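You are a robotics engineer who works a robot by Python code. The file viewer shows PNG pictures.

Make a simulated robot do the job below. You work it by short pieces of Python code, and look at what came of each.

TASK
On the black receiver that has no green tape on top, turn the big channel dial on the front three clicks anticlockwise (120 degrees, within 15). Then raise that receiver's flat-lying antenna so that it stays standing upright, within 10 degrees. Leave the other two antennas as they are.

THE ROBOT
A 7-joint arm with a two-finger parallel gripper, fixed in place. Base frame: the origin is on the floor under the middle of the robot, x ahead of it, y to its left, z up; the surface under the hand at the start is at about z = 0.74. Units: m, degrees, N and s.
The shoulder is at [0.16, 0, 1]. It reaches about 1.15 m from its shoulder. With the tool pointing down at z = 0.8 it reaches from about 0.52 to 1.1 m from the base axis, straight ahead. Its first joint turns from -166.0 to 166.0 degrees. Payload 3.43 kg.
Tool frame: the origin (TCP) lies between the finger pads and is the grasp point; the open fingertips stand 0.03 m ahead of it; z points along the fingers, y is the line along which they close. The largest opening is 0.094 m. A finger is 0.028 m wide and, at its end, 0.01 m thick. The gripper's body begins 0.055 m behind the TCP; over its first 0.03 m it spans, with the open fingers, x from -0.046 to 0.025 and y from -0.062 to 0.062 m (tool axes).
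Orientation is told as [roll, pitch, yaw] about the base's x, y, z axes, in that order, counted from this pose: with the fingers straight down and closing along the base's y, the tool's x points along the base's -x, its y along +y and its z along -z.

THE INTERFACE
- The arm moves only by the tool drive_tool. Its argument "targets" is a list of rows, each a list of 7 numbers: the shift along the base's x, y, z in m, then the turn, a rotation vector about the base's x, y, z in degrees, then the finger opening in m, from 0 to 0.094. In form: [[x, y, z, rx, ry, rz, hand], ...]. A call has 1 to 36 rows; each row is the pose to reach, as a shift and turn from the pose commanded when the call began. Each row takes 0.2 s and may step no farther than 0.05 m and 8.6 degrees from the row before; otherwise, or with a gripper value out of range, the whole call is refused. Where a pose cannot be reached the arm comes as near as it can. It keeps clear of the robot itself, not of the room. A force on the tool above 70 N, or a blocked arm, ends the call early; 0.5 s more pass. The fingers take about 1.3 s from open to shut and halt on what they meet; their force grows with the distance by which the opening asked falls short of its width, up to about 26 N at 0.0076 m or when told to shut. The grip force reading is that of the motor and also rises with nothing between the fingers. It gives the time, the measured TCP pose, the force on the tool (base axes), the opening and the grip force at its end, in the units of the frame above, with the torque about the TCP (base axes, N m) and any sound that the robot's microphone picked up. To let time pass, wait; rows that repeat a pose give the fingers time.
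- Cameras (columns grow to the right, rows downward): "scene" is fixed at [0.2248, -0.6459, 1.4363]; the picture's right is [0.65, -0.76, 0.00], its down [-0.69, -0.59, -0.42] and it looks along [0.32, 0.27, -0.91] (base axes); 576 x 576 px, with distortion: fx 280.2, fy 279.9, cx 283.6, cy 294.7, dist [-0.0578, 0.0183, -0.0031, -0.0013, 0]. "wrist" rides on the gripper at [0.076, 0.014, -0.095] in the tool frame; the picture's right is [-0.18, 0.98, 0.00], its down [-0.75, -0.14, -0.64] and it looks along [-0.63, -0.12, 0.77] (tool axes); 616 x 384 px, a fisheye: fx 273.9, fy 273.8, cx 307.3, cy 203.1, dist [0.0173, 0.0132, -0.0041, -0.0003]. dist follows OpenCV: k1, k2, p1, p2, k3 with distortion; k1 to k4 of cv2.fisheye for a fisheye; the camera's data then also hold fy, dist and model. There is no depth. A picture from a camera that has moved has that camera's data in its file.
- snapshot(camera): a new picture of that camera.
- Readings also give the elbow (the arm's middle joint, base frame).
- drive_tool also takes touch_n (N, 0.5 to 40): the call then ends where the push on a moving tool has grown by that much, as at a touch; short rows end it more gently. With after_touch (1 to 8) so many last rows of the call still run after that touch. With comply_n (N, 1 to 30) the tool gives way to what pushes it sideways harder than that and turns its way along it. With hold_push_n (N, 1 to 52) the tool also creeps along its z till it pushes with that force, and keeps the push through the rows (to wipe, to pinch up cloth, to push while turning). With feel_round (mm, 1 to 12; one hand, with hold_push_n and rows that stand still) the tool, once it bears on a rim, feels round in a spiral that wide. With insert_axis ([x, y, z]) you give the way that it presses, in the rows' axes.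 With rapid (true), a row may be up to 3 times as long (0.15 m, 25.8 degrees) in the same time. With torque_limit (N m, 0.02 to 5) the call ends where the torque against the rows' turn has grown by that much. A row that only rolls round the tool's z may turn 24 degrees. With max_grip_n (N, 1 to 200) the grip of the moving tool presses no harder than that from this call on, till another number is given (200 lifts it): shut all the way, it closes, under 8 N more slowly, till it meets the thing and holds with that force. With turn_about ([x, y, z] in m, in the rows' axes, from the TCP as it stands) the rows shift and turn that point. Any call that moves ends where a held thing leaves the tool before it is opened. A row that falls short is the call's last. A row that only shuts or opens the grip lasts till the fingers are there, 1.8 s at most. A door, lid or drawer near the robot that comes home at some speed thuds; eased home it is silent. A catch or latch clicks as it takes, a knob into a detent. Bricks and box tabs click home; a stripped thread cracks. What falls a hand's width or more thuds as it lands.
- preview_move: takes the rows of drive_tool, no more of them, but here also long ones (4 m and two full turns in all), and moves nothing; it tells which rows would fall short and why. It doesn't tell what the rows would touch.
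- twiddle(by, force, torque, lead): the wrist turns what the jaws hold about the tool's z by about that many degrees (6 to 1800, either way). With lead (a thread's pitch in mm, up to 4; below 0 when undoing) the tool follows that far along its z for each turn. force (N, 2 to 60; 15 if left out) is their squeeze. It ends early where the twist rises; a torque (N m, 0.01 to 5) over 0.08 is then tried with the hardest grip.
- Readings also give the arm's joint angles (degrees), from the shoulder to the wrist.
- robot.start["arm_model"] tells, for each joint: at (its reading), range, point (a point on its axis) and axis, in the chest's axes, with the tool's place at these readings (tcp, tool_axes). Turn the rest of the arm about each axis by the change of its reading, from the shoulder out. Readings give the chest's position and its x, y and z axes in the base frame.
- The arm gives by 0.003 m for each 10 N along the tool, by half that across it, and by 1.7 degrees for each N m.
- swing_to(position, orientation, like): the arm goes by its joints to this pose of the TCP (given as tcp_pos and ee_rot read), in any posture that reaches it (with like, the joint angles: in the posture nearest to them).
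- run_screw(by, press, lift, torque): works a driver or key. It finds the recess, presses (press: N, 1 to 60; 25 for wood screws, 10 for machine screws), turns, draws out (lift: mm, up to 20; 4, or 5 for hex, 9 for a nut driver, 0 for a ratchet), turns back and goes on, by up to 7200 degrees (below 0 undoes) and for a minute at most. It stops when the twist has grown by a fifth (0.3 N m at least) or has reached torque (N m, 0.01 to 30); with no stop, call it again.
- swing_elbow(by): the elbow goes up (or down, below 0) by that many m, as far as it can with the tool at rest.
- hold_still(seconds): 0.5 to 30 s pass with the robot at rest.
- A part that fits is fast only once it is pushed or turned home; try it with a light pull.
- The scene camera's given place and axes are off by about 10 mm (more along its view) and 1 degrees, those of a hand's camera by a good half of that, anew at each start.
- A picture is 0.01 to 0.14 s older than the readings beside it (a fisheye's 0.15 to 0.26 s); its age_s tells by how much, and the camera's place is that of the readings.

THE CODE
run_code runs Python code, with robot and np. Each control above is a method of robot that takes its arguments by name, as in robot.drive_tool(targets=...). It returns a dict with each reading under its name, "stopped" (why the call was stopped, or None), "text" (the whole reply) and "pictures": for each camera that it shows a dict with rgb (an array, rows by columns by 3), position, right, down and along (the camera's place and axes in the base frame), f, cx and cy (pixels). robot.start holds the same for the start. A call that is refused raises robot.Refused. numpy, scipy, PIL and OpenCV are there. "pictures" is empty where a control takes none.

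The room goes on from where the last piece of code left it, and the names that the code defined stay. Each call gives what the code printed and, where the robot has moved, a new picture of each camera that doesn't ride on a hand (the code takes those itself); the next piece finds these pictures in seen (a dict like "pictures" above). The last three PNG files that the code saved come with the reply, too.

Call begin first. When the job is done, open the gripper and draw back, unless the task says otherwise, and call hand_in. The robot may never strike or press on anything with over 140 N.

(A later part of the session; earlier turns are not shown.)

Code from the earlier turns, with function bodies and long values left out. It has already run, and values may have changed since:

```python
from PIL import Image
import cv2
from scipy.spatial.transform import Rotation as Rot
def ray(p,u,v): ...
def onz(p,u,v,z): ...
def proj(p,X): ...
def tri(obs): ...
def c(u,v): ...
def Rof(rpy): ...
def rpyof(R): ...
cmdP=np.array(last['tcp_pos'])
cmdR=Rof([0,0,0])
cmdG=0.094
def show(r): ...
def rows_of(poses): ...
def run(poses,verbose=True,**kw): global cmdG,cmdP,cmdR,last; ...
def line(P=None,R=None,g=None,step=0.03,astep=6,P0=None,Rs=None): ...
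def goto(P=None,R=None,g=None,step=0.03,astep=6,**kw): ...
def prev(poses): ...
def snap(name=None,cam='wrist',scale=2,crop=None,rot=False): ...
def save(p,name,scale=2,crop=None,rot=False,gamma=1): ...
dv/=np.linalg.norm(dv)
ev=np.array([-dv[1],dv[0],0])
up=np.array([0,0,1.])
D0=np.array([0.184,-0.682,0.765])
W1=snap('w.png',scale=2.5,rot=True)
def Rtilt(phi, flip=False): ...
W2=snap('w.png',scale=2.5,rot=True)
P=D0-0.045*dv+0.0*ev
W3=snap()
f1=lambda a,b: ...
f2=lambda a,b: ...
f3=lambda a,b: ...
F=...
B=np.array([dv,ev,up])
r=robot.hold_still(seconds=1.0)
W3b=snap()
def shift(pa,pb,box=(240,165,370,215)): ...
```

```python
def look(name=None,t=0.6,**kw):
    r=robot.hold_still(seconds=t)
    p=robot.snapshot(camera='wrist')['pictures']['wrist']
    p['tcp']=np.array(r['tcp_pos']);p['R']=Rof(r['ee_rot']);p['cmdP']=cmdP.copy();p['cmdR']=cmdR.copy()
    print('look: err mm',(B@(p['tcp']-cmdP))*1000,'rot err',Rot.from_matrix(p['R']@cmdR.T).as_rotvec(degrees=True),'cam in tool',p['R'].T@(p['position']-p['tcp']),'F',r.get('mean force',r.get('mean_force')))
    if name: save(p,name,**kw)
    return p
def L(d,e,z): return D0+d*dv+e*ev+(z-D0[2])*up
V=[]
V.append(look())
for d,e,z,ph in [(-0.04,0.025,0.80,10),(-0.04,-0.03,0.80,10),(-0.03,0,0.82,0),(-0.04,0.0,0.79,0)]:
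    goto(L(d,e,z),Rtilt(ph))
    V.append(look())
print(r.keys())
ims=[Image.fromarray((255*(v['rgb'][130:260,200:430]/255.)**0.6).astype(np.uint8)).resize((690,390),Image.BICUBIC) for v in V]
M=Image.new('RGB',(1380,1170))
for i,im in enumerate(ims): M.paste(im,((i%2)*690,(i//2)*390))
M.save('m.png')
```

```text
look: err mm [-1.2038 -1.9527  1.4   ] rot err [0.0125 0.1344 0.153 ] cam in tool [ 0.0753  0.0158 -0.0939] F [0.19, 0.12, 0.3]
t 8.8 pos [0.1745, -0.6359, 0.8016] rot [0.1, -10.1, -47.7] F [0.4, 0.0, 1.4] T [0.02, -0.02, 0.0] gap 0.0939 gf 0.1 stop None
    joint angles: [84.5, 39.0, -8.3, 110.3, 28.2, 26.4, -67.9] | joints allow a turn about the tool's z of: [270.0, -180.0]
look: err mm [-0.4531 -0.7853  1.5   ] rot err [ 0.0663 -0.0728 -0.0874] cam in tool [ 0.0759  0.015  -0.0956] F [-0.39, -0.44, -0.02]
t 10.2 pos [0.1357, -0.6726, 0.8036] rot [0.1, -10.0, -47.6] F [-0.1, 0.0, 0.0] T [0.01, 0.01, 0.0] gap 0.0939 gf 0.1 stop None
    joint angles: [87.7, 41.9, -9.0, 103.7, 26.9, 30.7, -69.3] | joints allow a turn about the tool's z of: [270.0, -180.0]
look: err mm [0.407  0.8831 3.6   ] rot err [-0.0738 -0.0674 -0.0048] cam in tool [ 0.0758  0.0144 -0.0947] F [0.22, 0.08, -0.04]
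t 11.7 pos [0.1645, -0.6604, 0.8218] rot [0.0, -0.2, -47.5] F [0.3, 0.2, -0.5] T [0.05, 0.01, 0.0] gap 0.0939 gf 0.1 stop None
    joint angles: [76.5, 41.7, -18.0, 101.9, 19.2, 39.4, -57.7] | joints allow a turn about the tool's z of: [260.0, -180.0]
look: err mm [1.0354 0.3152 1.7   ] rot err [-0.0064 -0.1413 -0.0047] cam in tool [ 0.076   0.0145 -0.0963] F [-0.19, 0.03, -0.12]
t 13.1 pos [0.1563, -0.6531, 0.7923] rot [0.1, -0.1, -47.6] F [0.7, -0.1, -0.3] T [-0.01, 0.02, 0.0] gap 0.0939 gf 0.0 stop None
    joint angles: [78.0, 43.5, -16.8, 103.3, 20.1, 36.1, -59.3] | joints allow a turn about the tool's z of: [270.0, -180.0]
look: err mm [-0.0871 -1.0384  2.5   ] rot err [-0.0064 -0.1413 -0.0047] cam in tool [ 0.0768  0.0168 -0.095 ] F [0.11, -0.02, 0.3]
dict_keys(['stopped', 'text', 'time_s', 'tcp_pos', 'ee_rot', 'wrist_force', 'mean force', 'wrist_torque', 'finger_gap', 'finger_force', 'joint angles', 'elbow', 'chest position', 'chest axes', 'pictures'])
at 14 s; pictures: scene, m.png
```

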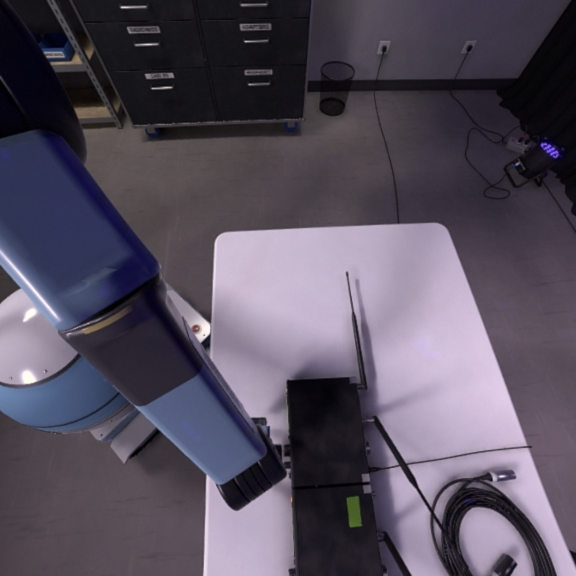

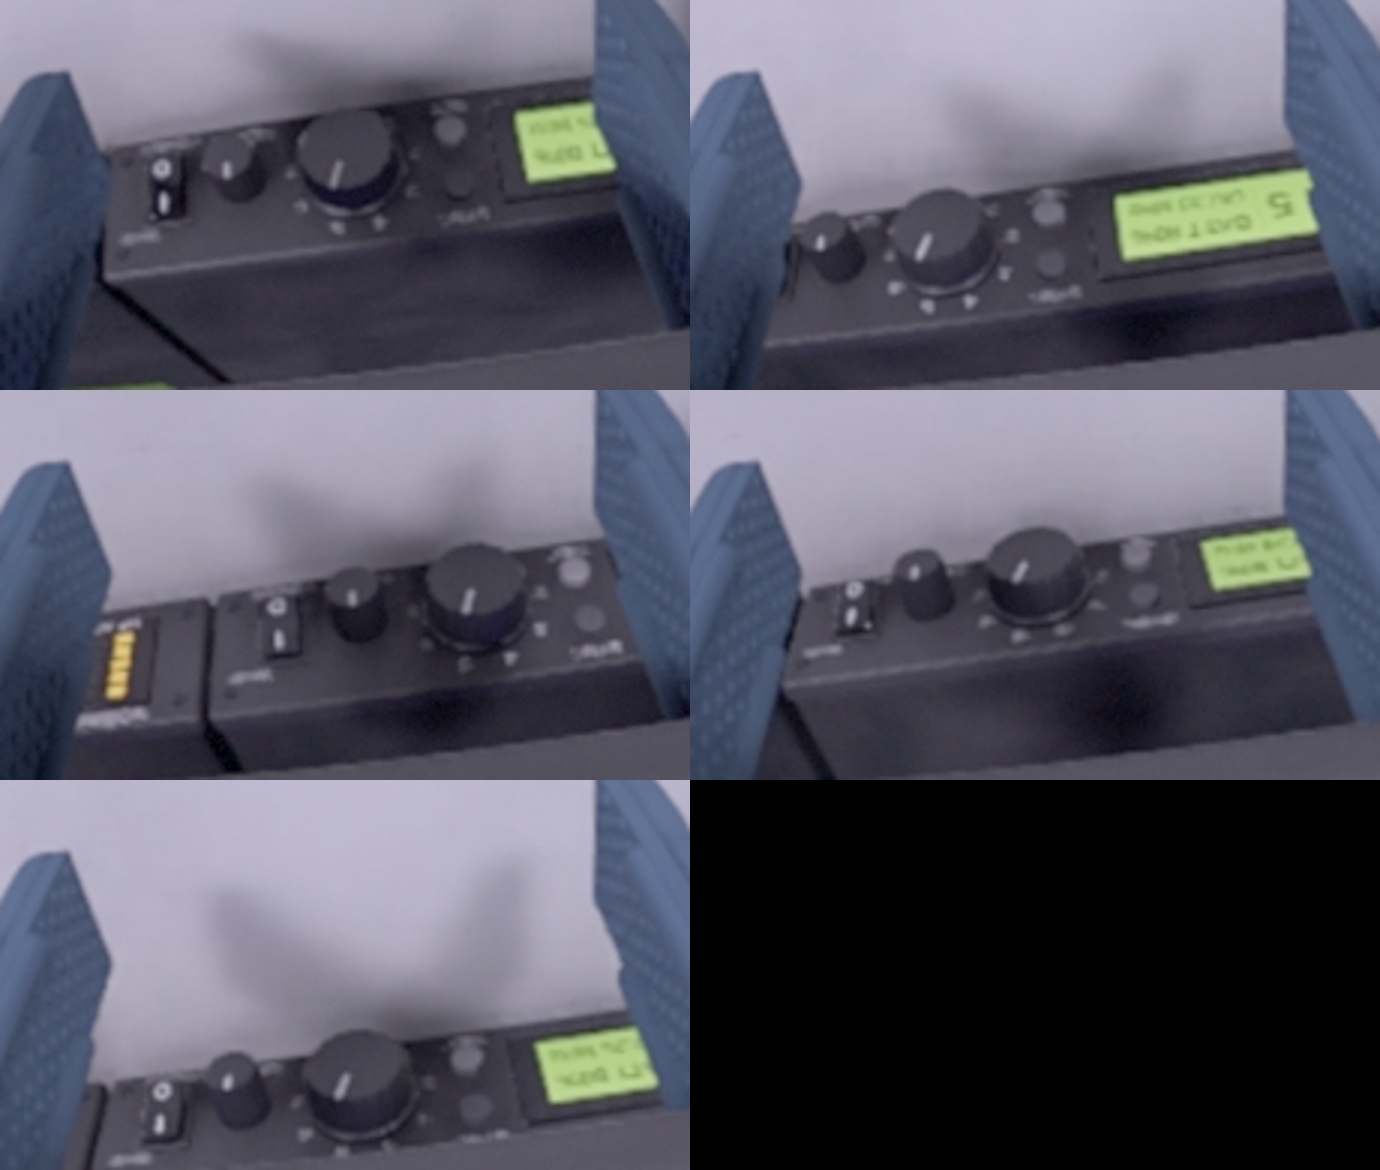

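```python
from scipy.optimize import least_squares
obsM={0:dict(ptr=(337,174),vptr=(227,170),I=(164,202),O=(162,169),btn=(450,130),dTR=(528,183),dBR=(515,110),n5=(338,227),n4=(379,223),n6=(301,205)),
1:dict(ptr=(923,246),vptr=(821,242),btn=(1048,211),dTR=(1123,262),dBR=(1113,195),n5=(928,306),n4=(970,301),n6=(896,288)),
2:dict(ptr=(468,601),vptr=(353,597),I=(279,639),O=(277,606),btn=(574,571),n5=(465,664),n4=(511,658)),
3:dict(ptr=(1020,572),vptr=(914,572),I=(851,617),O=(855,589),btn=(1137,554),dTR=(1213,591),dBR=(1201,543),n5=(1019,636),n4=(1063,629),n6=(986,621)),
4:dict(ptr=(343,1086),vptr=(228,1082),I=(160,1124),O=(162,1091),btn=(467,1059),dTR=(549,1104),dBR=(535,1043),n6=(305,1134))}
OBS=[]
for i,o in obsM.items():
    for k,(a,b) in o.items():
        OBS.append((V[i],k,200+(a-(i%2)*690+.5)/3-.5,130+(b-(i//2)*390+.5)/3-.5))
# nominal mount
Mc=np.mean([v['R'].T@np.array([v['right'],v['down'],v['along']]).T for v in V],axis=0)
u_,s_,vt=np.linalg.svd(Mc);Mc=u_@vt;print(Mc.T)
tc=np.array([0.076,0.0145,-0.095])
def cam(v,x=None):
    x=XM if x is None else x
    A=v['cmdR']@Rot.from_rotvec(x[3:6]).as_matrix()@Mc
    q=dict(v);q['position']=v['cmdP']+v['cmdR']@(tc+x[:3]);q['right'],q['down'],q['along']=A.T
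    return q
XM=np.zeros(6)
keys=sorted({o[1] for o in OBS})
for k in keys:
    X,res=tri([(cam(v),u,w) for v,kk,u,w in OBS if kk==k]);print(k,(B@(X-D0))*1000,np.array(res).ravel())
```

```text
[[-0.1833  0.9831 -0.0008]
 [-0.7532 -0.141  -0.6425]
 [-0.6317 -0.1172  0.7663]]
I [ 15.2298 -47.9366  -3.0515] [-2.2 -0.   1.3 -0.2  1.1  0.1 -0.1  0.3]
O [ 12.8082 -47.692  -11.1059] [-2.2 -0.2  1.5 -0.2  0.7  0.2  0.   0.5]
btn [ 16.7024  23.6746 -12.4046] [-1.6 -1.  -1.9  0.3  1.7 -0.6  1.   0.9  0.8  0.4]
dBR [ 17.1735  40.2715 -14.9933] [-1.4 -0.2 -1.   0.   1.1 -0.1  1.3  0.2]
dTR [16.2338 39.6666  5.3795] [-1.1 -0.4 -2.1 -0.5  1.5  0.   1.7  0.7]
n4 [19.4762  4.1239  8.3774] [-1.2 -0.6 -1.8 -0.2  1.3 -0.1  1.7  1. ]
n5 [20.6615 -6.1291  7.3868] [-1.8 -0.5 -1.7 -0.2  1.5 -0.1  2.   1. ]
n6 [ 19.0526 -13.857    1.6496] [-1.1  0.2 -1.8 -0.8  1.9  0.4  1.1  0.3]
ptr [ 7.0328 -3.7641  0.4816] [-2.  -0.8 -1.7 -0.3  1.7 -0.2  1.5  0.6  0.5  0.8]
vptr [  6.0817 -28.8827  -4.3447] [-1.8 -0.7 -1.9 -0.4  1.6  0.1  1.8  0.6  0.4  0.6]
at 14 s; pictures: none, as the robot has not moved
```

```python
def cam(v,x=None,mode='tcp'):
    x=XM if x is None else x
    if mode=='pic': 
        Rt=np.array([v['right'],v['down'],v['along']]).T@Mc.T;Pt=v['position']-Rt@tc
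    elif mode=='tcp': Rt=v['R'];Pt=v['tcp']
    elif mode=='avg':
        Rp=np.array([v['right'],v['down'],v['along']]).T@Mc.T;Pp=v['position']-Rp@tc
        Rt=Rot.from_matrix([Rp,v['R']]).mean().as_matrix();Pt=(Pp+v['tcp'])/2
    A=Rt@Rot.from_rotvec(x[3:6]).as_matrix()@Mc
    q=dict(v);q['position']=Pt+Rt@(tc+x[:3]);q['right'],q['down'],q['along']=A.T
    return q
for mode in ['tcp','pic','avg']:
  print(mode)
  for k in ['ptr','vptr','btn','n5','dTR','I']:
    X,res=tri([(cam(v,mode=mode),u,w) for v,kk,u,w in OBS if kk==k]);print(k,(B@(X-D0))*1000,np.array(res).ravel())
```

```text
tcp
ptr [ 8.0577 -4.3473  1.7921] [ 0.4  0.5 -0.8  0.9 -1.  -2.1  0.   0.3  1.4  0.4]
vptr [  7.1349 -29.6566  -3.1356] [ 0.6  0.4 -1.1  0.8 -1.  -1.8  0.2  0.4  1.3  0.2]
btn [ 18.0091  23.3167 -11.3397] [ 0.5  0.4 -1.   1.3 -0.8 -2.3 -0.1  0.6  1.5  0. ]
n5 [21.5735 -6.563   8.8488] [ 0.6  0.7 -0.6  0.8 -0.8 -2.1  0.8  0.6]
dTR [19.921  39.3615  4.2533] [-0.  -0.4 -1.3 -0.1 -0.2  0.3  1.5  0.1]
I [ 16.7735 -48.8355  -1.8944] [ 0.2  1.1 -0.8 -1.8 -0.3  0.3  1.   0.3]
pic
ptr [10.4592 -3.8518 -0.1371] [-0.4  0.4  0.5  0.4 -0.5 -1.8  1.  -0.4 -0.6  1.4]
vptr [  9.437  -29.5661  -5.0613] [-0.5  0.3  0.1  0.4 -0.5 -1.4  1.2 -0.3 -0.4  1.2]
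btn [ 20.653   24.2926 -13.5519] [ 0.   0.2  0.1  0.9 -0.4 -2.1  0.6 -0.  -0.4  1. ]
n5 [24.5219 -6.4763  6.9509] [-0.6  0.9  0.2  0.6 -0.8 -1.6  1.2  0.1]
dTR [22.2434 40.6636  2.6375] [-0.2 -0.2 -0.  -0.4  0.6 -0.4 -0.4  1.2]
I [ 20.6401 -49.3657  -5.0584] [-0.7  0.5 -0.4 -1.5  1.1 -0.1 -0.1  1.1]
avg
ptr [ 9.1408 -4.0855  0.929 ] [-0.   0.5 -0.2  0.6 -0.7 -1.9  0.5 -0.1  0.4  0.9]
vptr [  8.1857 -29.581   -4.0078] [ 0.   0.4 -0.5  0.6 -0.7 -1.6  0.7 -0.   0.5  0.7]
btn [ 19.1667  23.7925 -12.2989] [ 0.3  0.3 -0.5  1.1 -0.6 -2.2  0.2  0.2  0.5  0.5]
n5 [22.959  -6.509   7.9643] [-0.   0.8 -0.3  0.7 -0.8 -1.9  1.   0.3]
dTR [20.9186 39.9905  3.5739] [-0.1 -0.2 -0.7 -0.3  0.2 -0.1  0.6  0.6]
I [ 18.5291 -49.0345  -3.3253] [-0.2  0.9 -0.6 -1.6  0.4  0.1  0.4  0.7]
at 14 s; pictures: none, as the robot has not moved
```

```python
goto(L(-0.04,0,0.79),Rtilt(0),g=0.0)
Vc=look('wc.png',scale=6,crop=(200,100,430,260),gamma=0.6)
r=run(line(L(-0.04,0,0.755),step=0.002),touch_n=3)
r=robot.hold_still(seconds=0.6);show(r)
Vt=look('wt.png',scale=6,crop=(200,100,430,260),gamma=0.6)
```

```text
t 15.2 pos [0.1565, -0.6526, 0.7924] rot [0.0, 0.0, -47.6] F [-0.5, 0.0, 1.1] T [-0.03, 0.0, -0.05] gap 0.0 gf 20.8 stop None
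    mean force: [-0.23, 0.06, -0.06] | joint angles: [77.9, 43.5, -16.8, 103.4, 20.0, 36.0, -59.2] | joints allow a turn about the tool's z of: [270.0, -180.0]
look: err mm [-0.1801 -0.5471  2.4   ] rot err [-0.      0.     -0.0048] cam in tool [ 0.0769  0.0168 -0.095 ] F [-0.02, 0.03, 0.17]
t 19.1 pos [0.1571, -0.6517, 0.7705] rot [0.0, 0.0, -47.6] F [0.4, 0.5, 2.0] T [0.02, 0.01, -0.02] gap 0.0 gf 20.4 stop stopped in row 14: the force on the tool changed by as much as was asked; the commanded pose now lies on the row's line, as far along as the tool got
    joint angles: [78.6, 45.5, -15.9, 103.3, 20.6, 34.1, -59.7] | joints allow a turn about the tool's z of: [270.0, -180.0] | stopped in row 14: the force on the tool changed by as much as was asked; the commanded pose now lies on the row's line, as far along as the tool got
t 19.7 pos [0.1571, -0.6517, 0.7705] rot [0.0, 0.0, -47.6] F [0.5, -0.4, 1.0] T [-0.01, -0.02, 0.0] gap 0.0 gf 20.1 stop None
    mean force: [0.56, -0.31, 1.73] | joint angles: [78.6, 45.5, -15.9, 103.3, 20.6, 34.0, -59.7]
look: err mm [0. 0. 0.] rot err [0. 0. 0.] cam in tool [ 0.0758  0.0149 -0.0947] F [0.33, -0.49, 1.87]
at 20 s; pictures: scene, wc.png, wt.png
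```

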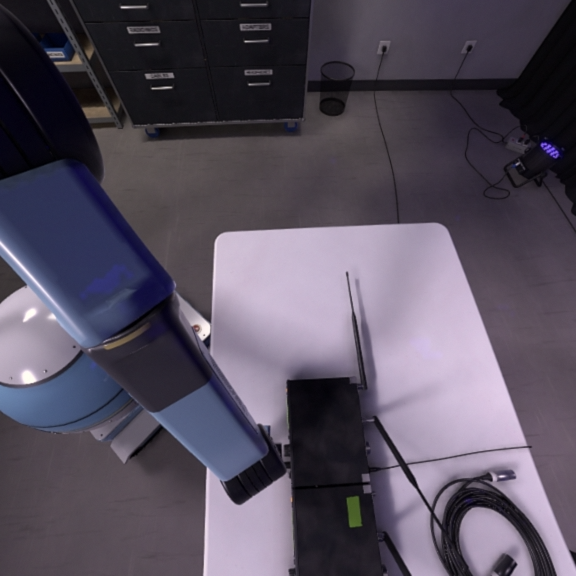

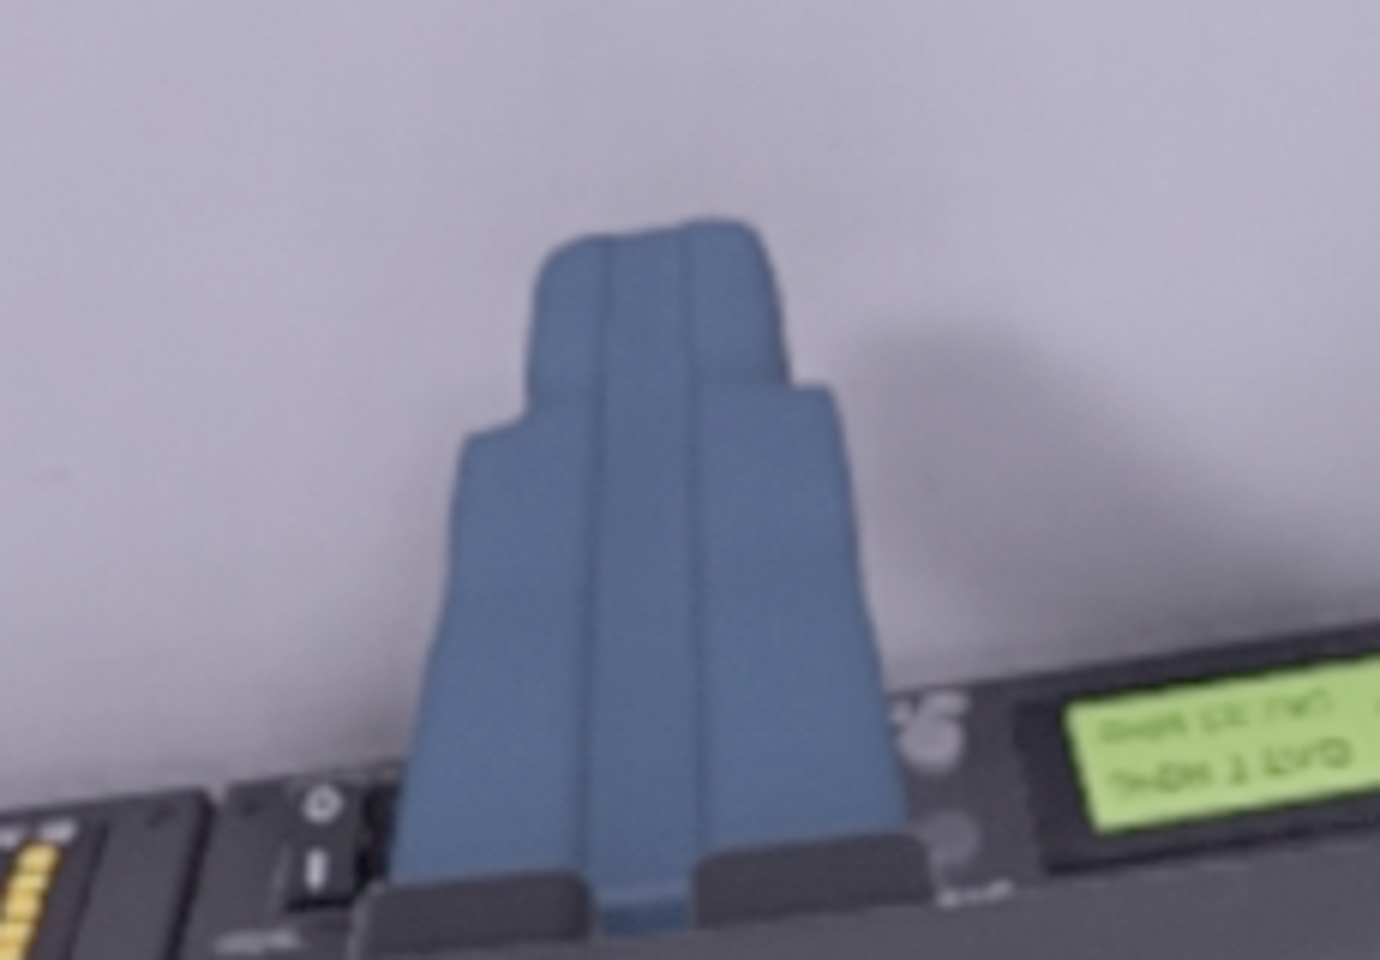

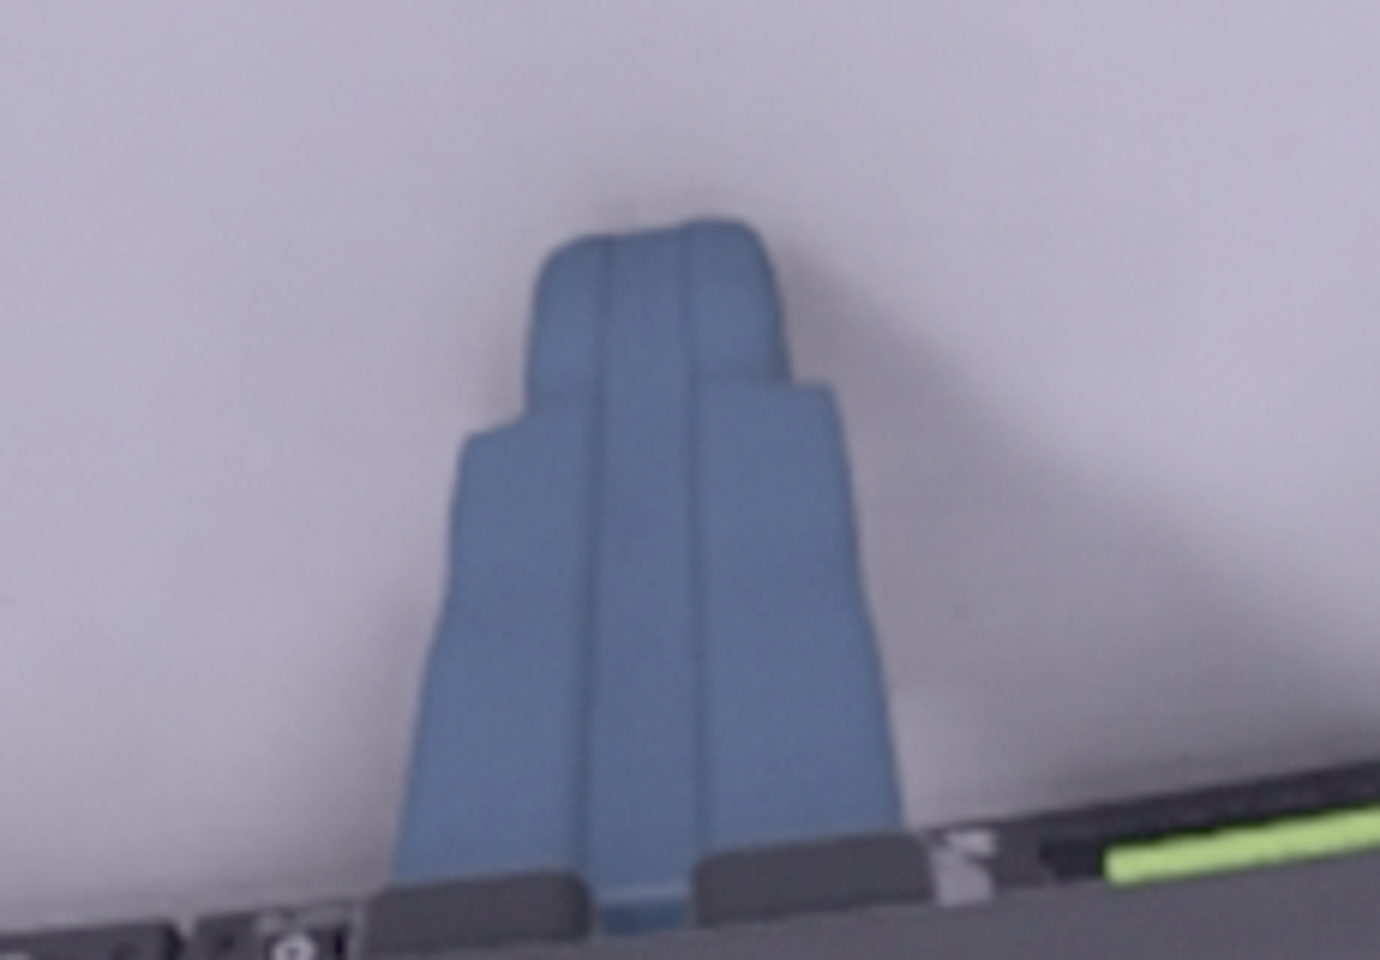

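```python
goto(L(-0.04,0,0.80),Rtilt(0),g=0.094)
Vo=look('wo.png',scale=6,crop=(190,100,440,260),gamma=0.6)
def toolcam(x=None):
    x=XM if x is None else x
    q=dict(V[0]);A=Rot.from_rotvec(x[3:6]).as_matrix()@Mc
    q['position']=tc+x[:3];q['right'],q['down'],q['along']=A.T
    return q
for X in [(0.014,0,0.03),(0.014,-0.047,0.03),(-0.014,-0.047,0.03),(0.014,0.047,0.03),(-0.014,0.047,0.03)]:
    uv=proj(toolcam(),X);print(X,uv,(uv+.5-[190,100])*6)
```

```text
t 21.4 pos [0.1559, -0.6532, 0.7994] rot [0.0, 0.0, -47.4] F [-0.1, 0.2, 0.5] T [0.01, 0.02, 0.0] gap 0.0691 gf 1.4 stop None
    joint angles: [77.8, 43.1, -17.0, 103.0, 19.5, 36.8, -58.7] | joints allow a turn about the tool's z of: [270.0, -180.0]
look: err mm [-0.1417 -1.3948 -1.    ] rot err [0.     0.     0.1952] cam in tool [ 0.0737  0.0152 -0.0944] F [-0.16, 0.29, -0.1]
(0.014, 0, 0.03) [301.4092 140.8788] [671.4555 248.2728]
(0.014, -0.047, 0.03) [216.6535 157.1446] [162.9207 345.8677]
(-0.014, -0.047, 0.03) [233.5502 196.643 ] [264.3011 582.8581]
(0.014, 0.047, 0.03) [392.6162 127.7117] [1218.6969  169.2699]
(-0.014, 0.047, 0.03) [393.1632 172.7226] [1221.9792  439.3357]
at 22 s; pictures: scene, wo.png
```

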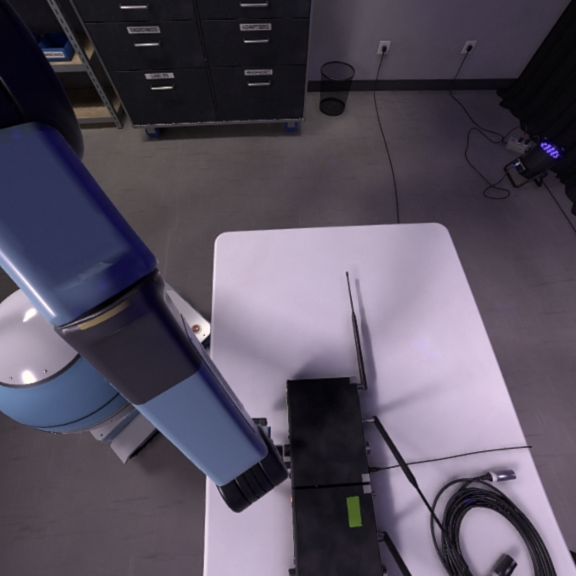

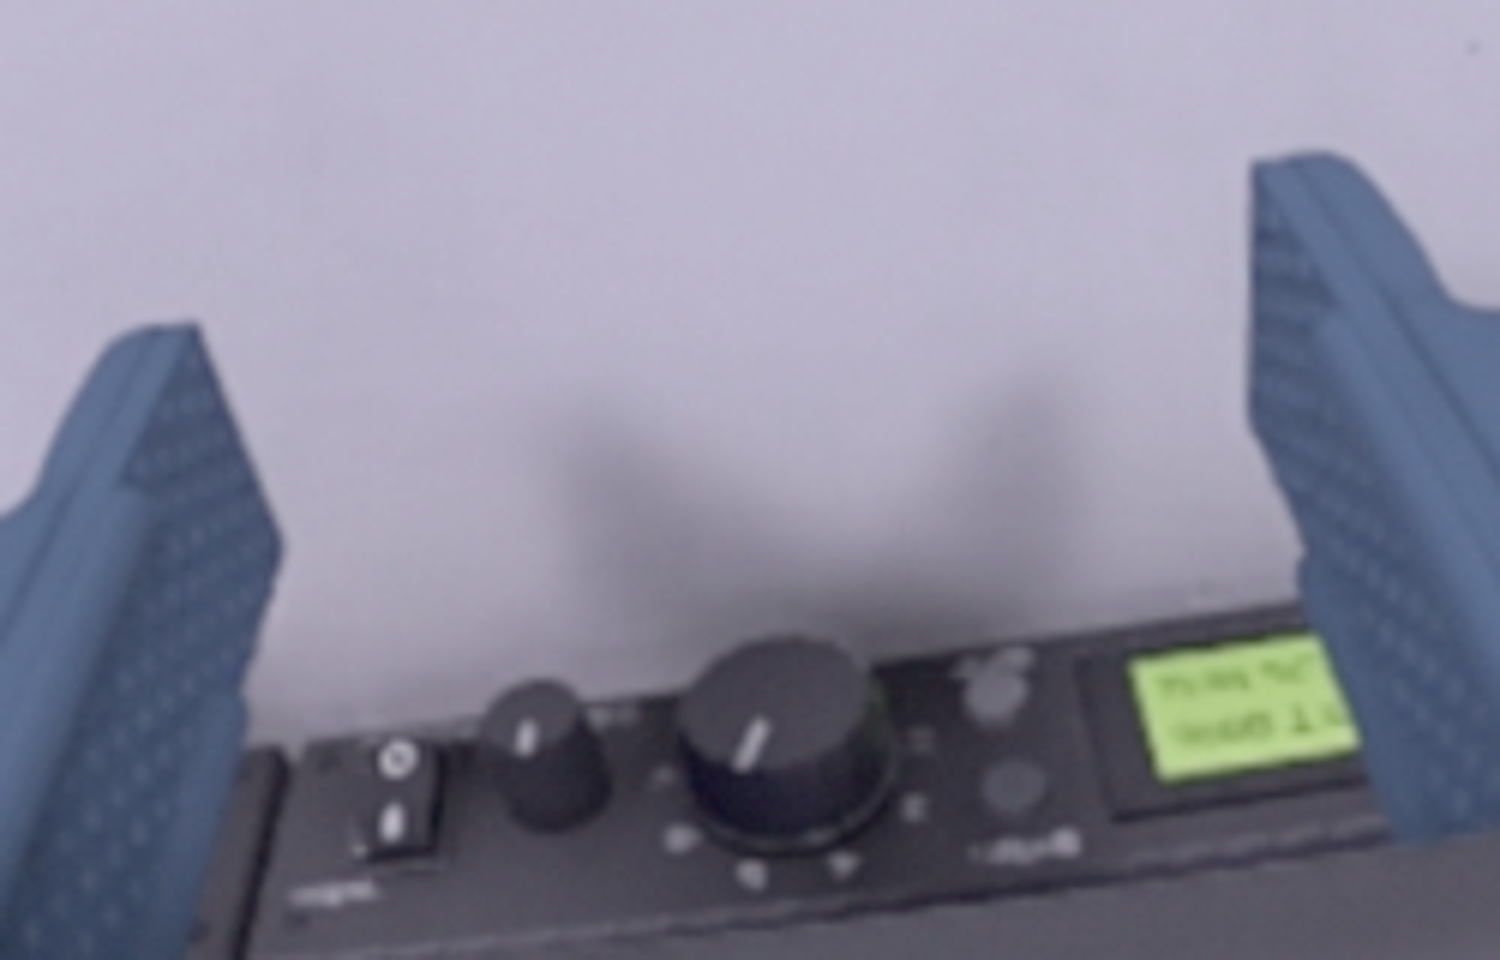

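```python
g=lambda a,b:(190+(a+.5)/6-.5,100+(b+.5)/6-.5)
tips=[((1,-0.047),g(197,322)),((-1,-0.047),g(284,547)),((1,0.047),g(1252,162)),((-1,0.047),g(1248,420)),((1,0),(307.4,138.1))]
for k,ab in dict(ptr=(751,743),vptr=(526,737),I=(392,821),O=(396,758),btn=(997,693),dTR=(1161,782),dBR=(1128,660),n5=(752,873),n4=(843,864),n6=(681,838)).items():
    OBS.append((Vo,k,*g(*ab)))
VV=V+[Vo]
idx={id(v):i for i,v in enumerate(VV)}
X0=np.array([tri([(cam(v,mode='avg'),u,w) for v,kk,u,w in OBS if kk==k])[0] for k in keys])
def resf(z):
    x=z[:6];w=z[6];Xs=z[7:7+3*len(keys)].reshape(-1,3);dp=z[7+3*len(keys):].reshape(-1,3)
    r=[x[:3]/0.004,x[3:]/np.radians(0.6),[(w-0.0135)/0.001],dp.ravel()/0.0007]
    tcam=toolcam(x)
    for (s,y),uv in tips: r.append((proj(tcam,(s*w,y,0.03))-uv)/0.5)
    cs=[cam(v,x,'avg') for v in VV]
    for c_,d in zip(cs,dp): c_['position']=c_['position']+d
    for v,k,u,w_ in OBS: r.append((proj(cs[idx[id(v)]],Xs[keys.index(k)])-[u,w_])/0.4)
    return np.concatenate(r)
z0=np.concatenate([np.zeros(6),[0.0135],X0.ravel(),np.zeros(3*len(VV))])
sol=least_squares(resf,z0,x_scale=0.001)
z=sol.x;XM=z[:6];print(XM[:3]*1000,np.degrees(XM[3:]),z[6],sol.cost)
PT=dict(zip(keys,z[7:7+3*len(keys)].reshape(-1,3)))
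for k in keys: print(k,B@(PT[k]-D0)*1000)
DP=z[7+3*len(keys):].reshape(-1,3);print(DP*1000)
for (s,y),uv in tips: print(proj(toolcam(),(s*z[6],y,0.03))-uv)
```

```text
[-0.9209 -2.4414 -1.1182] [ 0.6302 -0.0232 -0.6245] 0.013226644946325371 18.370480336242363
I [ 20.1831 -51.8401  -1.7497]
O [ 17.7571 -51.762  -10.0521]
btn [ 19.8395  20.964  -11.2381]
dBR [ 21.6915  37.6902 -15.6055]
dTR [20.7193 37.3637  5.4474]
n4 [22.1607  1.2895 10.4681]
n5 [23.2842 -9.0512  9.6276]
n6 [ 23.7764 -17.5187   2.5009]
ptr [ 9.9672 -6.8601  2.4037]
vptr [  9.3439 -32.4325  -2.2633]
[[ 0.2334  0.054   0.3128]
 [-0.3669 -0.1409 -0.0597]
 [-0.5825  0.1138 -0.9301]
 [ 0.2342  0.2854 -0.1396]
 [ 0.0189 -0.1068  0.3975]
 [ 0.4628 -0.2054  0.4191]]
[-0.2573 -0.1692]
[0.2966 0.2135]
[-0.1375  0.1467]
[ 0.0998 -0.2614]
[0.0055 0.0831]
at 22 s; pictures: none, as the robot has not moved
```

```python
def projN(p,X):
    X=X-p['position'];cx_,cy_,cz_=X@p['right'],X@p['down'],X@p['along']
    if p['model']=='fisheye':
        r=np.hypot(cx_,cy_)+1e-12;th=np.arctan2(r,cz_);k=p['dist']
        rd=th*(1+k[0]*th**2+k[1]*th**4+k[2]*th**6+k[3]*th**8)
        return p['cx']+p['f']*rd*cx_/r,p['cy']+p['fy']*rd*cy_/r
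    x=cx_/cz_;y=cy_/cz_;r2=x*x+y*y;k=p['dist'];f=1+k[0]*r2+k[1]*r2*r2
    return p['cx']+p['f']*(x*f+2*k[2]*x*y+k[3]*(r2+2*x*x)),p['cy']+p['fy']*(y*f+k[2]*(r2+2*y*y)+2*k[3]*x*y)
def rect(p,O,ax,ay,xr,yr,s=10,gamma=0.6,grid=10):
    # ax to the right, ay up; ranges in mm
    xs=np.arange(xr[0],xr[1],1/s)/1000;ys=np.arange(yr[1],yr[0],-1/s)/1000
    X=O+xs[None,:,None]*ax+ys[:,None,None]*ay
    u,v=projN(p,X)
    a=cv2.remap(p['rgb'],u.astype(np.float32),v.astype(np.float32),cv2.INTER_CUBIC)
    a=(255*(a/255.)**gamma).astype(np.uint8).copy()
    if grid:
        for x in range(int(np.ceil(xr[0]/grid))*grid,int(xr[1]),grid):
            for y in range(int(np.ceil(yr[0]/grid))*grid,int(yr[1]),grid):
                cv2.circle(a,(int((x-xr[0])*s),int((yr[1]-y)*s)),3 if x==0 and y==0 else 1,(255,0,0),-1)
    return a
def cc(v): 
    q=cam(v,mode='avg')
    if id(v) in idx: q['position']=q['position']+DP[idx[id(v)]]
    return q
rowsI=[]
for v in [V[0],V[2],Vo]:
    a=rect(cc(v),D0+0.0098*dv,-ev,up,(-25,45),(-25,20))
    b=rect(cc(v),D0+0.0228*dv,-ev,up,(-25,45),(-25,20))
    rowsI.append(np.hstack([a,b]))
Image.fromarray(np.vstack(rowsI)).save('m.png')
Image.fromarray(np.vstack([rect(cc(v),L(0,0,0.7405),-ev,dv,(-170,170),(-10,60),s=4) for v in [V[0],V[1],V[2],V[3]]])).save('m2.png')
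```

```text
at 22 s; pictures: m.png, m2.png
```

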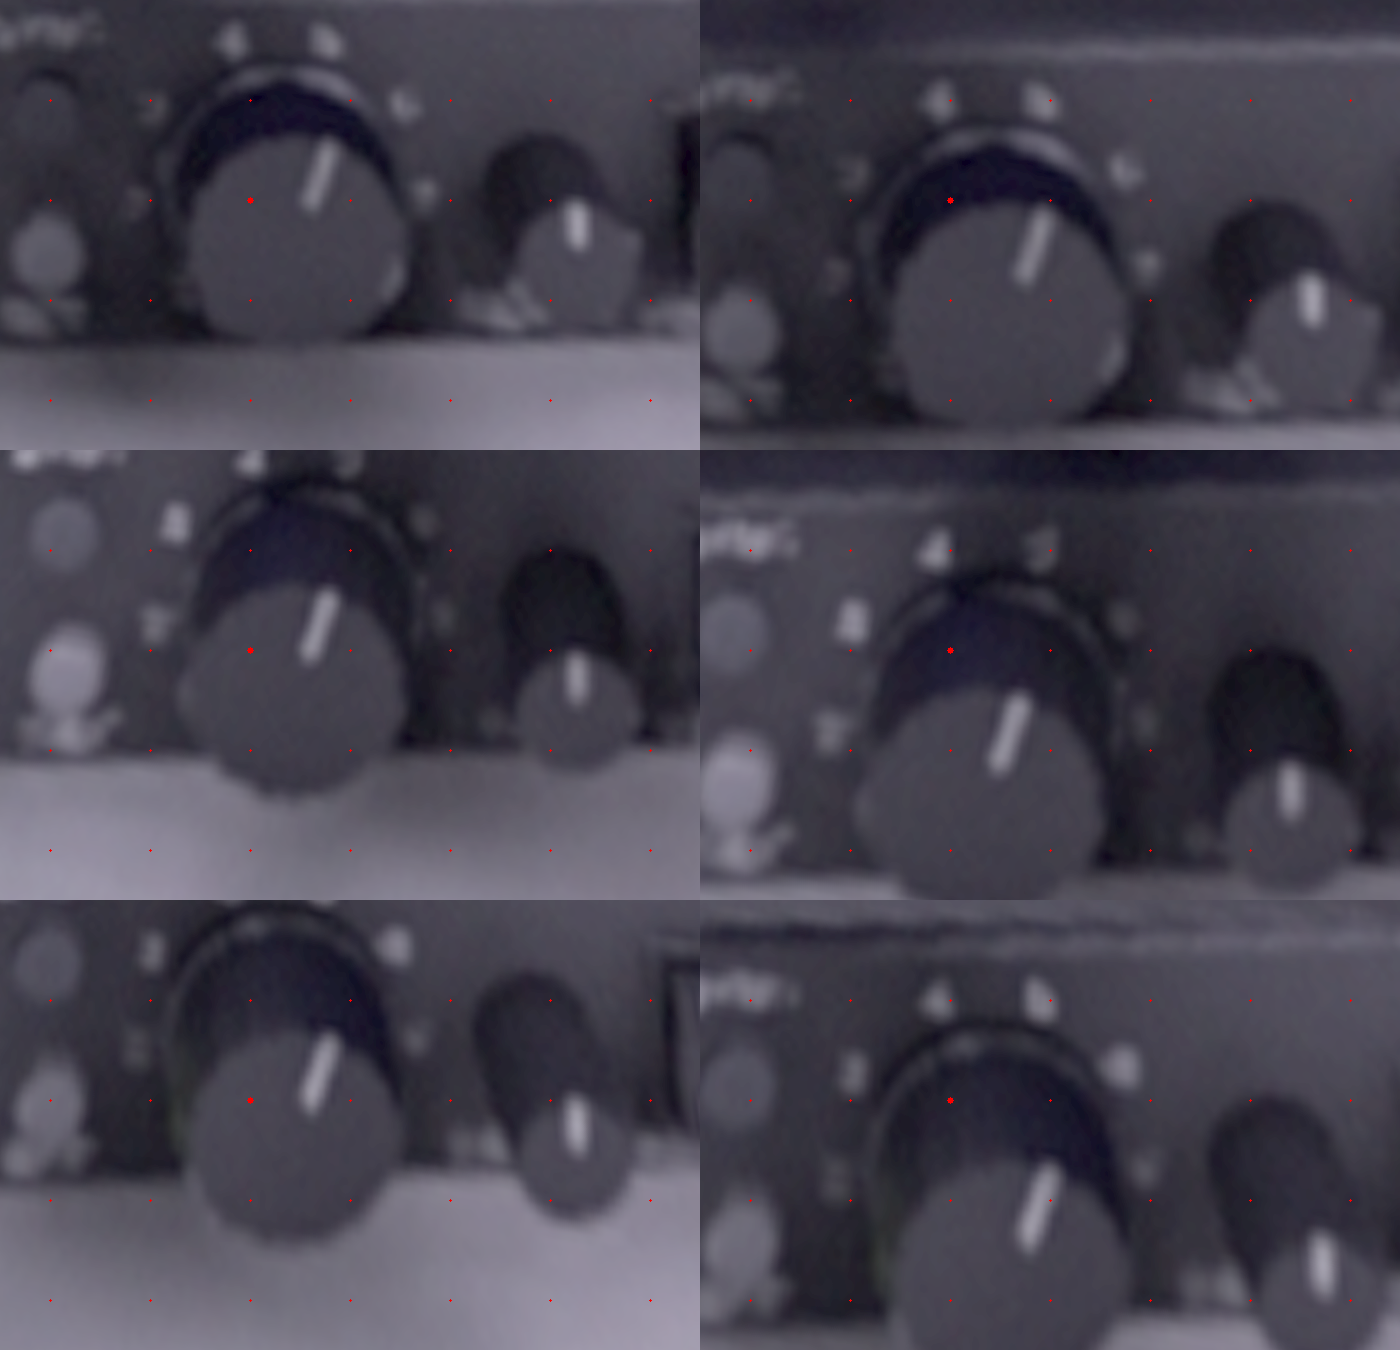

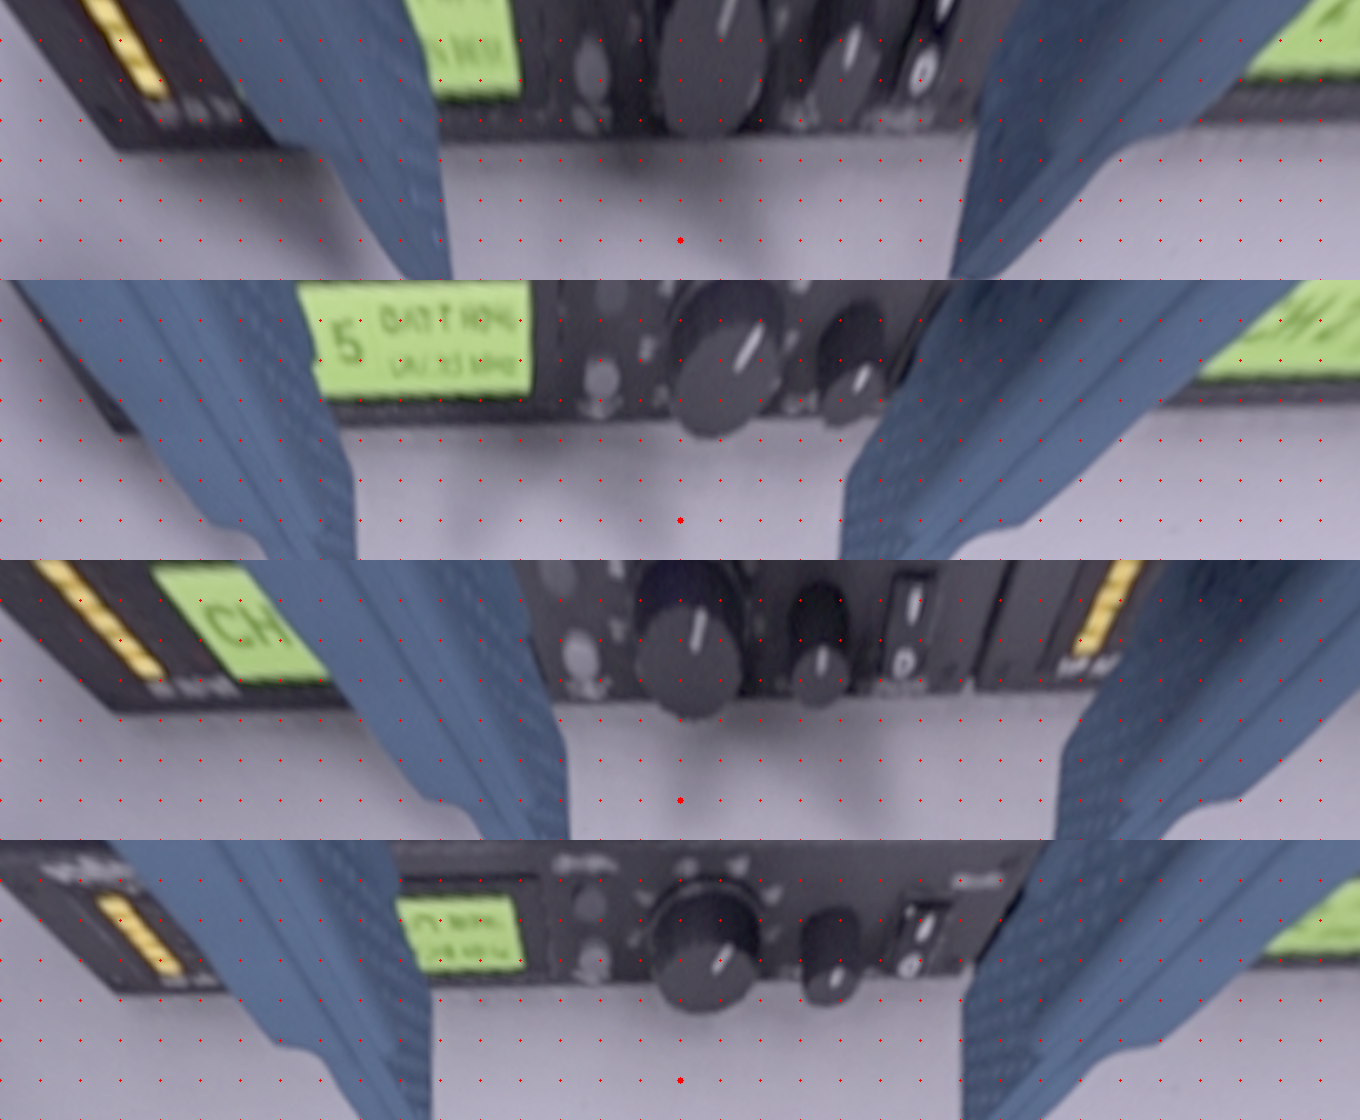

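```python
DC=D0+0.0098*dv-0.0044*ev-0.0043*up
yaw=-46.6
dv=np.array([np.cos(np.radians(yaw)),np.sin(np.radians(yaw)),0]);ev=np.array([-dv[1],dv[0],0]);B=np.array([dv,ev,up])
print(DC)
def Q(d,e,z): return DC+(d*dv+e*ev+z*up)/1000   # mm from dial face centre
def loc(P): return B@(np.array(P)-DC)*1000
goto(Q(-35,-4,55),Rtilt(0),g=0.0)
goto(Q(-5,-4,50),Rtilt(0),g=0.0,step=0.008)
v=look('w.png',scale=6,crop=(200,100,430,260),gamma=0.6)
print(loc(v['tcp']))
```

```text
[ 0.1874 -0.6922  0.7607]
t 23.1 pos [0.1613, -0.6696, 0.8157] rot [0.0, 0.1, -46.7] F [-1.0, 0.4, 0.0] T [0.01, 0.04, -0.01] gap 0.0171 gf 0.1 stop None
    joint angles: [77.4, 43.1, -17.4, 100.1, 18.6, 39.8, -58.1] | joints allow a turn about the tool's z of: [260.0, -180.0]
t 24.3 pos [0.1809, -0.692, 0.8102] rot [0.0, 0.1, -46.7] F [-0.6, 0.1, -0.1] T [0.02, -0.01, 0.0] gap 0.0 gf 18.8 stop None
    joint angles: [76.2, 45.2, -17.4, 96.2, 18.6, 41.5, -56.1] | joints allow a turn about the tool's z of: [260.0, -170.0]
look: err mm [-0.6975 -1.2921  1.    ] rot err [ 0.0727  0.0686 -0.1   ] cam in tool [ 0.0741  0.0156 -0.0946] F [-0.24, 0.22, 0.14]
[-5.6975 -5.2921 51.    ]
at 25 s; pictures: scene, w.png
```

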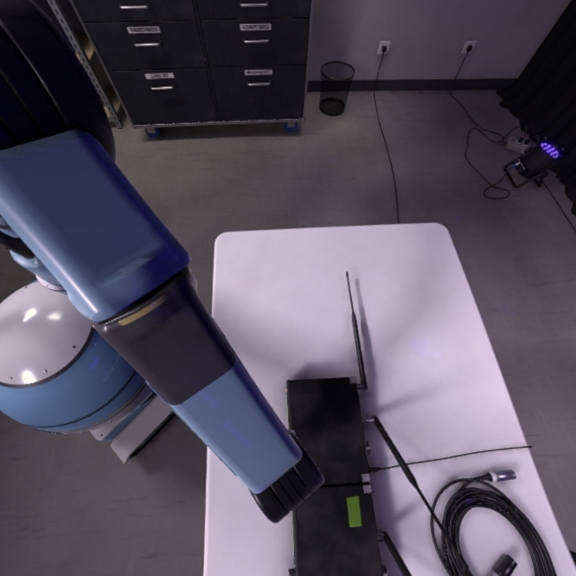

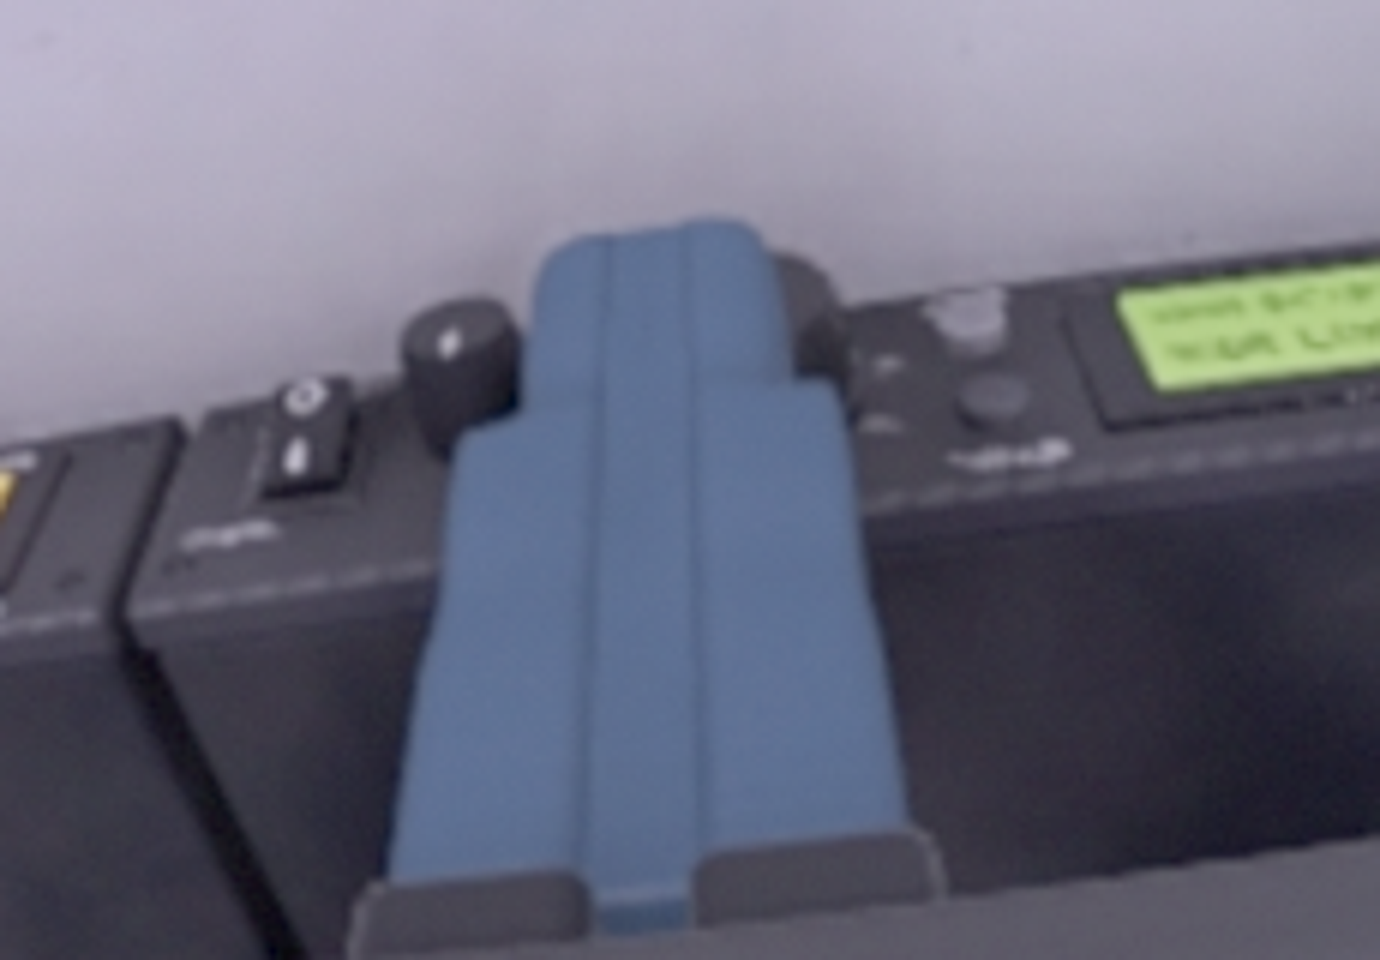

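```python
def relpose(v,o):
    # o: dict key->(u,v); solve the translation offset of the camera
    q=cam(v,mode='avg');p0=q['position'].copy()
    def f(d):
        q['position']=p0+d
        return np.concatenate([(proj(q,PT[k])-uv)/0.5 for k,uv in o.items()]+[d/0.002])
    s=least_squares(f,np.zeros(3),x_scale=0.001)
    q['position']=p0+s.x
    Rt=v['R'];tcp=q['position']-Rt@(tc+XM[:3])
    return loc(tcp),s.fun[:-3]*0.5
h=lambda a,b:np.array([200+(a+.5)/6-.5,100+(b+.5)/6-.5])
print(relpose(v,dict(vptr=h(449,343),O=h(305,397),I=h(294,457),dTR=h(1160,392),dBR=h(1116,293),btn=h(975,325))))
r=run(line(Q(-5,-4,36),step=0.001),touch_n=3)
r=robot.hold_still(seconds=0.6);show(r);print(loc(r['tcp_pos']))
```

```text
(array([-4.258 , -4.6252, 48.4714]), array([ 0.0864, -0.2795, -0.1381, -0.0345,  0.312 ,  0.0989,  0.0216,
        0.2166,  0.0807,  0.9066, -0.3791, -0.9199]))
t 27.2 pos [0.1811, -0.6918, 0.8049] rot [0.0, 0.1, -46.7] F [-0.2, 0.1, 1.7] T [-0.03, 0.02, 0.0] gap 0.0 gf 18.7 stop stopped in row 9: the force on the tool changed by as much as was asked; the commanded pose now lies on the row's line, as far along as the tool got
    joint angles: [76.3, 45.7, -17.2, 96.3, 18.7, 40.9, -56.2] | joints allow a turn about the tool's z of: [260.0, -170.0] | stopped in row 9: the force on the tool changed by as much as was asked; the commanded pose now lies on the row's line, as far along as the tool got
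t 27.8 pos [0.1811, -0.6918, 0.805] rot [0.0, 0.1, -46.7] F [-0.7, 0.2, 2.6] T [-0.01, -0.01, 0.01] gap 0.0 gf 19.0 stop None
    mean force: [-0.6, -0.05, 2.25] | joint angles: [76.3, 45.7, -17.2, 96.3, 18.7, 40.9, -56.2]
[-4.5942 -4.271  44.3   ]
at 28 s; pictures: scene
```

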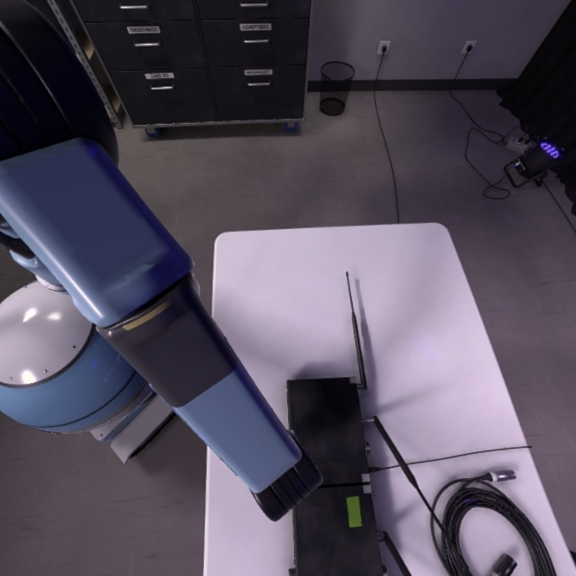

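```python
def step(dd,de,dz,n=1,still=3,**kw):
    P=cmdP+(dd*dv+de*ev+dz*up)/1000
    ps=[(cmdP+(P-cmdP)*i/n,cmdR,cmdG) for i in range(1,n+1)]+[(P,cmdR,cmdG)]*still
    r=run(ps,verbose=False,**kw)
    ex=[l for l in r['text'].split('\n') if not l.startswith(('time_s','tcp_pos','ee_rot','wrist_','finger_','chest','elbow','joint','mean force'))]
    print('cmd',np.round(loc(cmdP),1),'meas',np.round(loc(r['tcp_pos']),1),'F',np.round(B@np.array(r.get('mean force',r['wrist_force'])),1),'T',np.round(B@np.array(r['wrist_torque']),2),'gap',r['finger_gap'],ex)
    return r
step(0,0,-1);step(0,0,-1)
for i in range(5): step(0,1,0)
v=look('w.png',scale=4,crop=(200,80,520,260),gamma=0.6,rot=True)
```

```text
cmd [-4.6 -4.3 43.2] meas [-4.7 -4.2 44.1] F [-0.7 -0.6  3.7] T [-0.01  0.02  0.  ] gap 0.0 []
cmd [-4.6 -4.3 42.2] meas [-4.7 -4.2 44.1] F [-1.5 -0.1  6.6] T [ 0.05 -0.02 -0.01] gap 0.0 []
cmd [-4.6 -3.3 42.2] meas [-4.7 -3.9 44.2] F [-1.3 -1.9  6.7] T [-0.02 -0.02 -0.02] gap 0.0 []
cmd [-4.6 -2.3 42.2] meas [-3.9 -4.1 44.5] F [-1.2 -3.4  6.6] T [-0.09 -0.05  0.  ] gap 0.0 []
cmd [-4.6 -1.3 42.2] meas [-4.3 -3.3 43.3] F [-0.5 -2.2  4.3] T [-0.1  -0.02 -0.02] gap 0.0 []
cmd [-4.6 -0.3 42.2] meas [-5.3 -2.7 42.8] F [-0.3 -3.5  6.5] T [-0.11 -0.03 -0.02] gap 0.0 []
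cmd [-4.6  0.7 42.2] meas [-5.2 -0.3 44.1] F [-0.6 -3.3  7. ] T [-0.1  -0.06 -0.01] gap 0.0 []
look: err mm [-0.6073 -0.9849  1.9   ] rot err [-0.2099  0.0772 -0.0998] cam in tool [ 0.076   0.0144 -0.0931] F [-2.82, -1.58, 6.64]
at 35 s; pictures: scene, w.png
```

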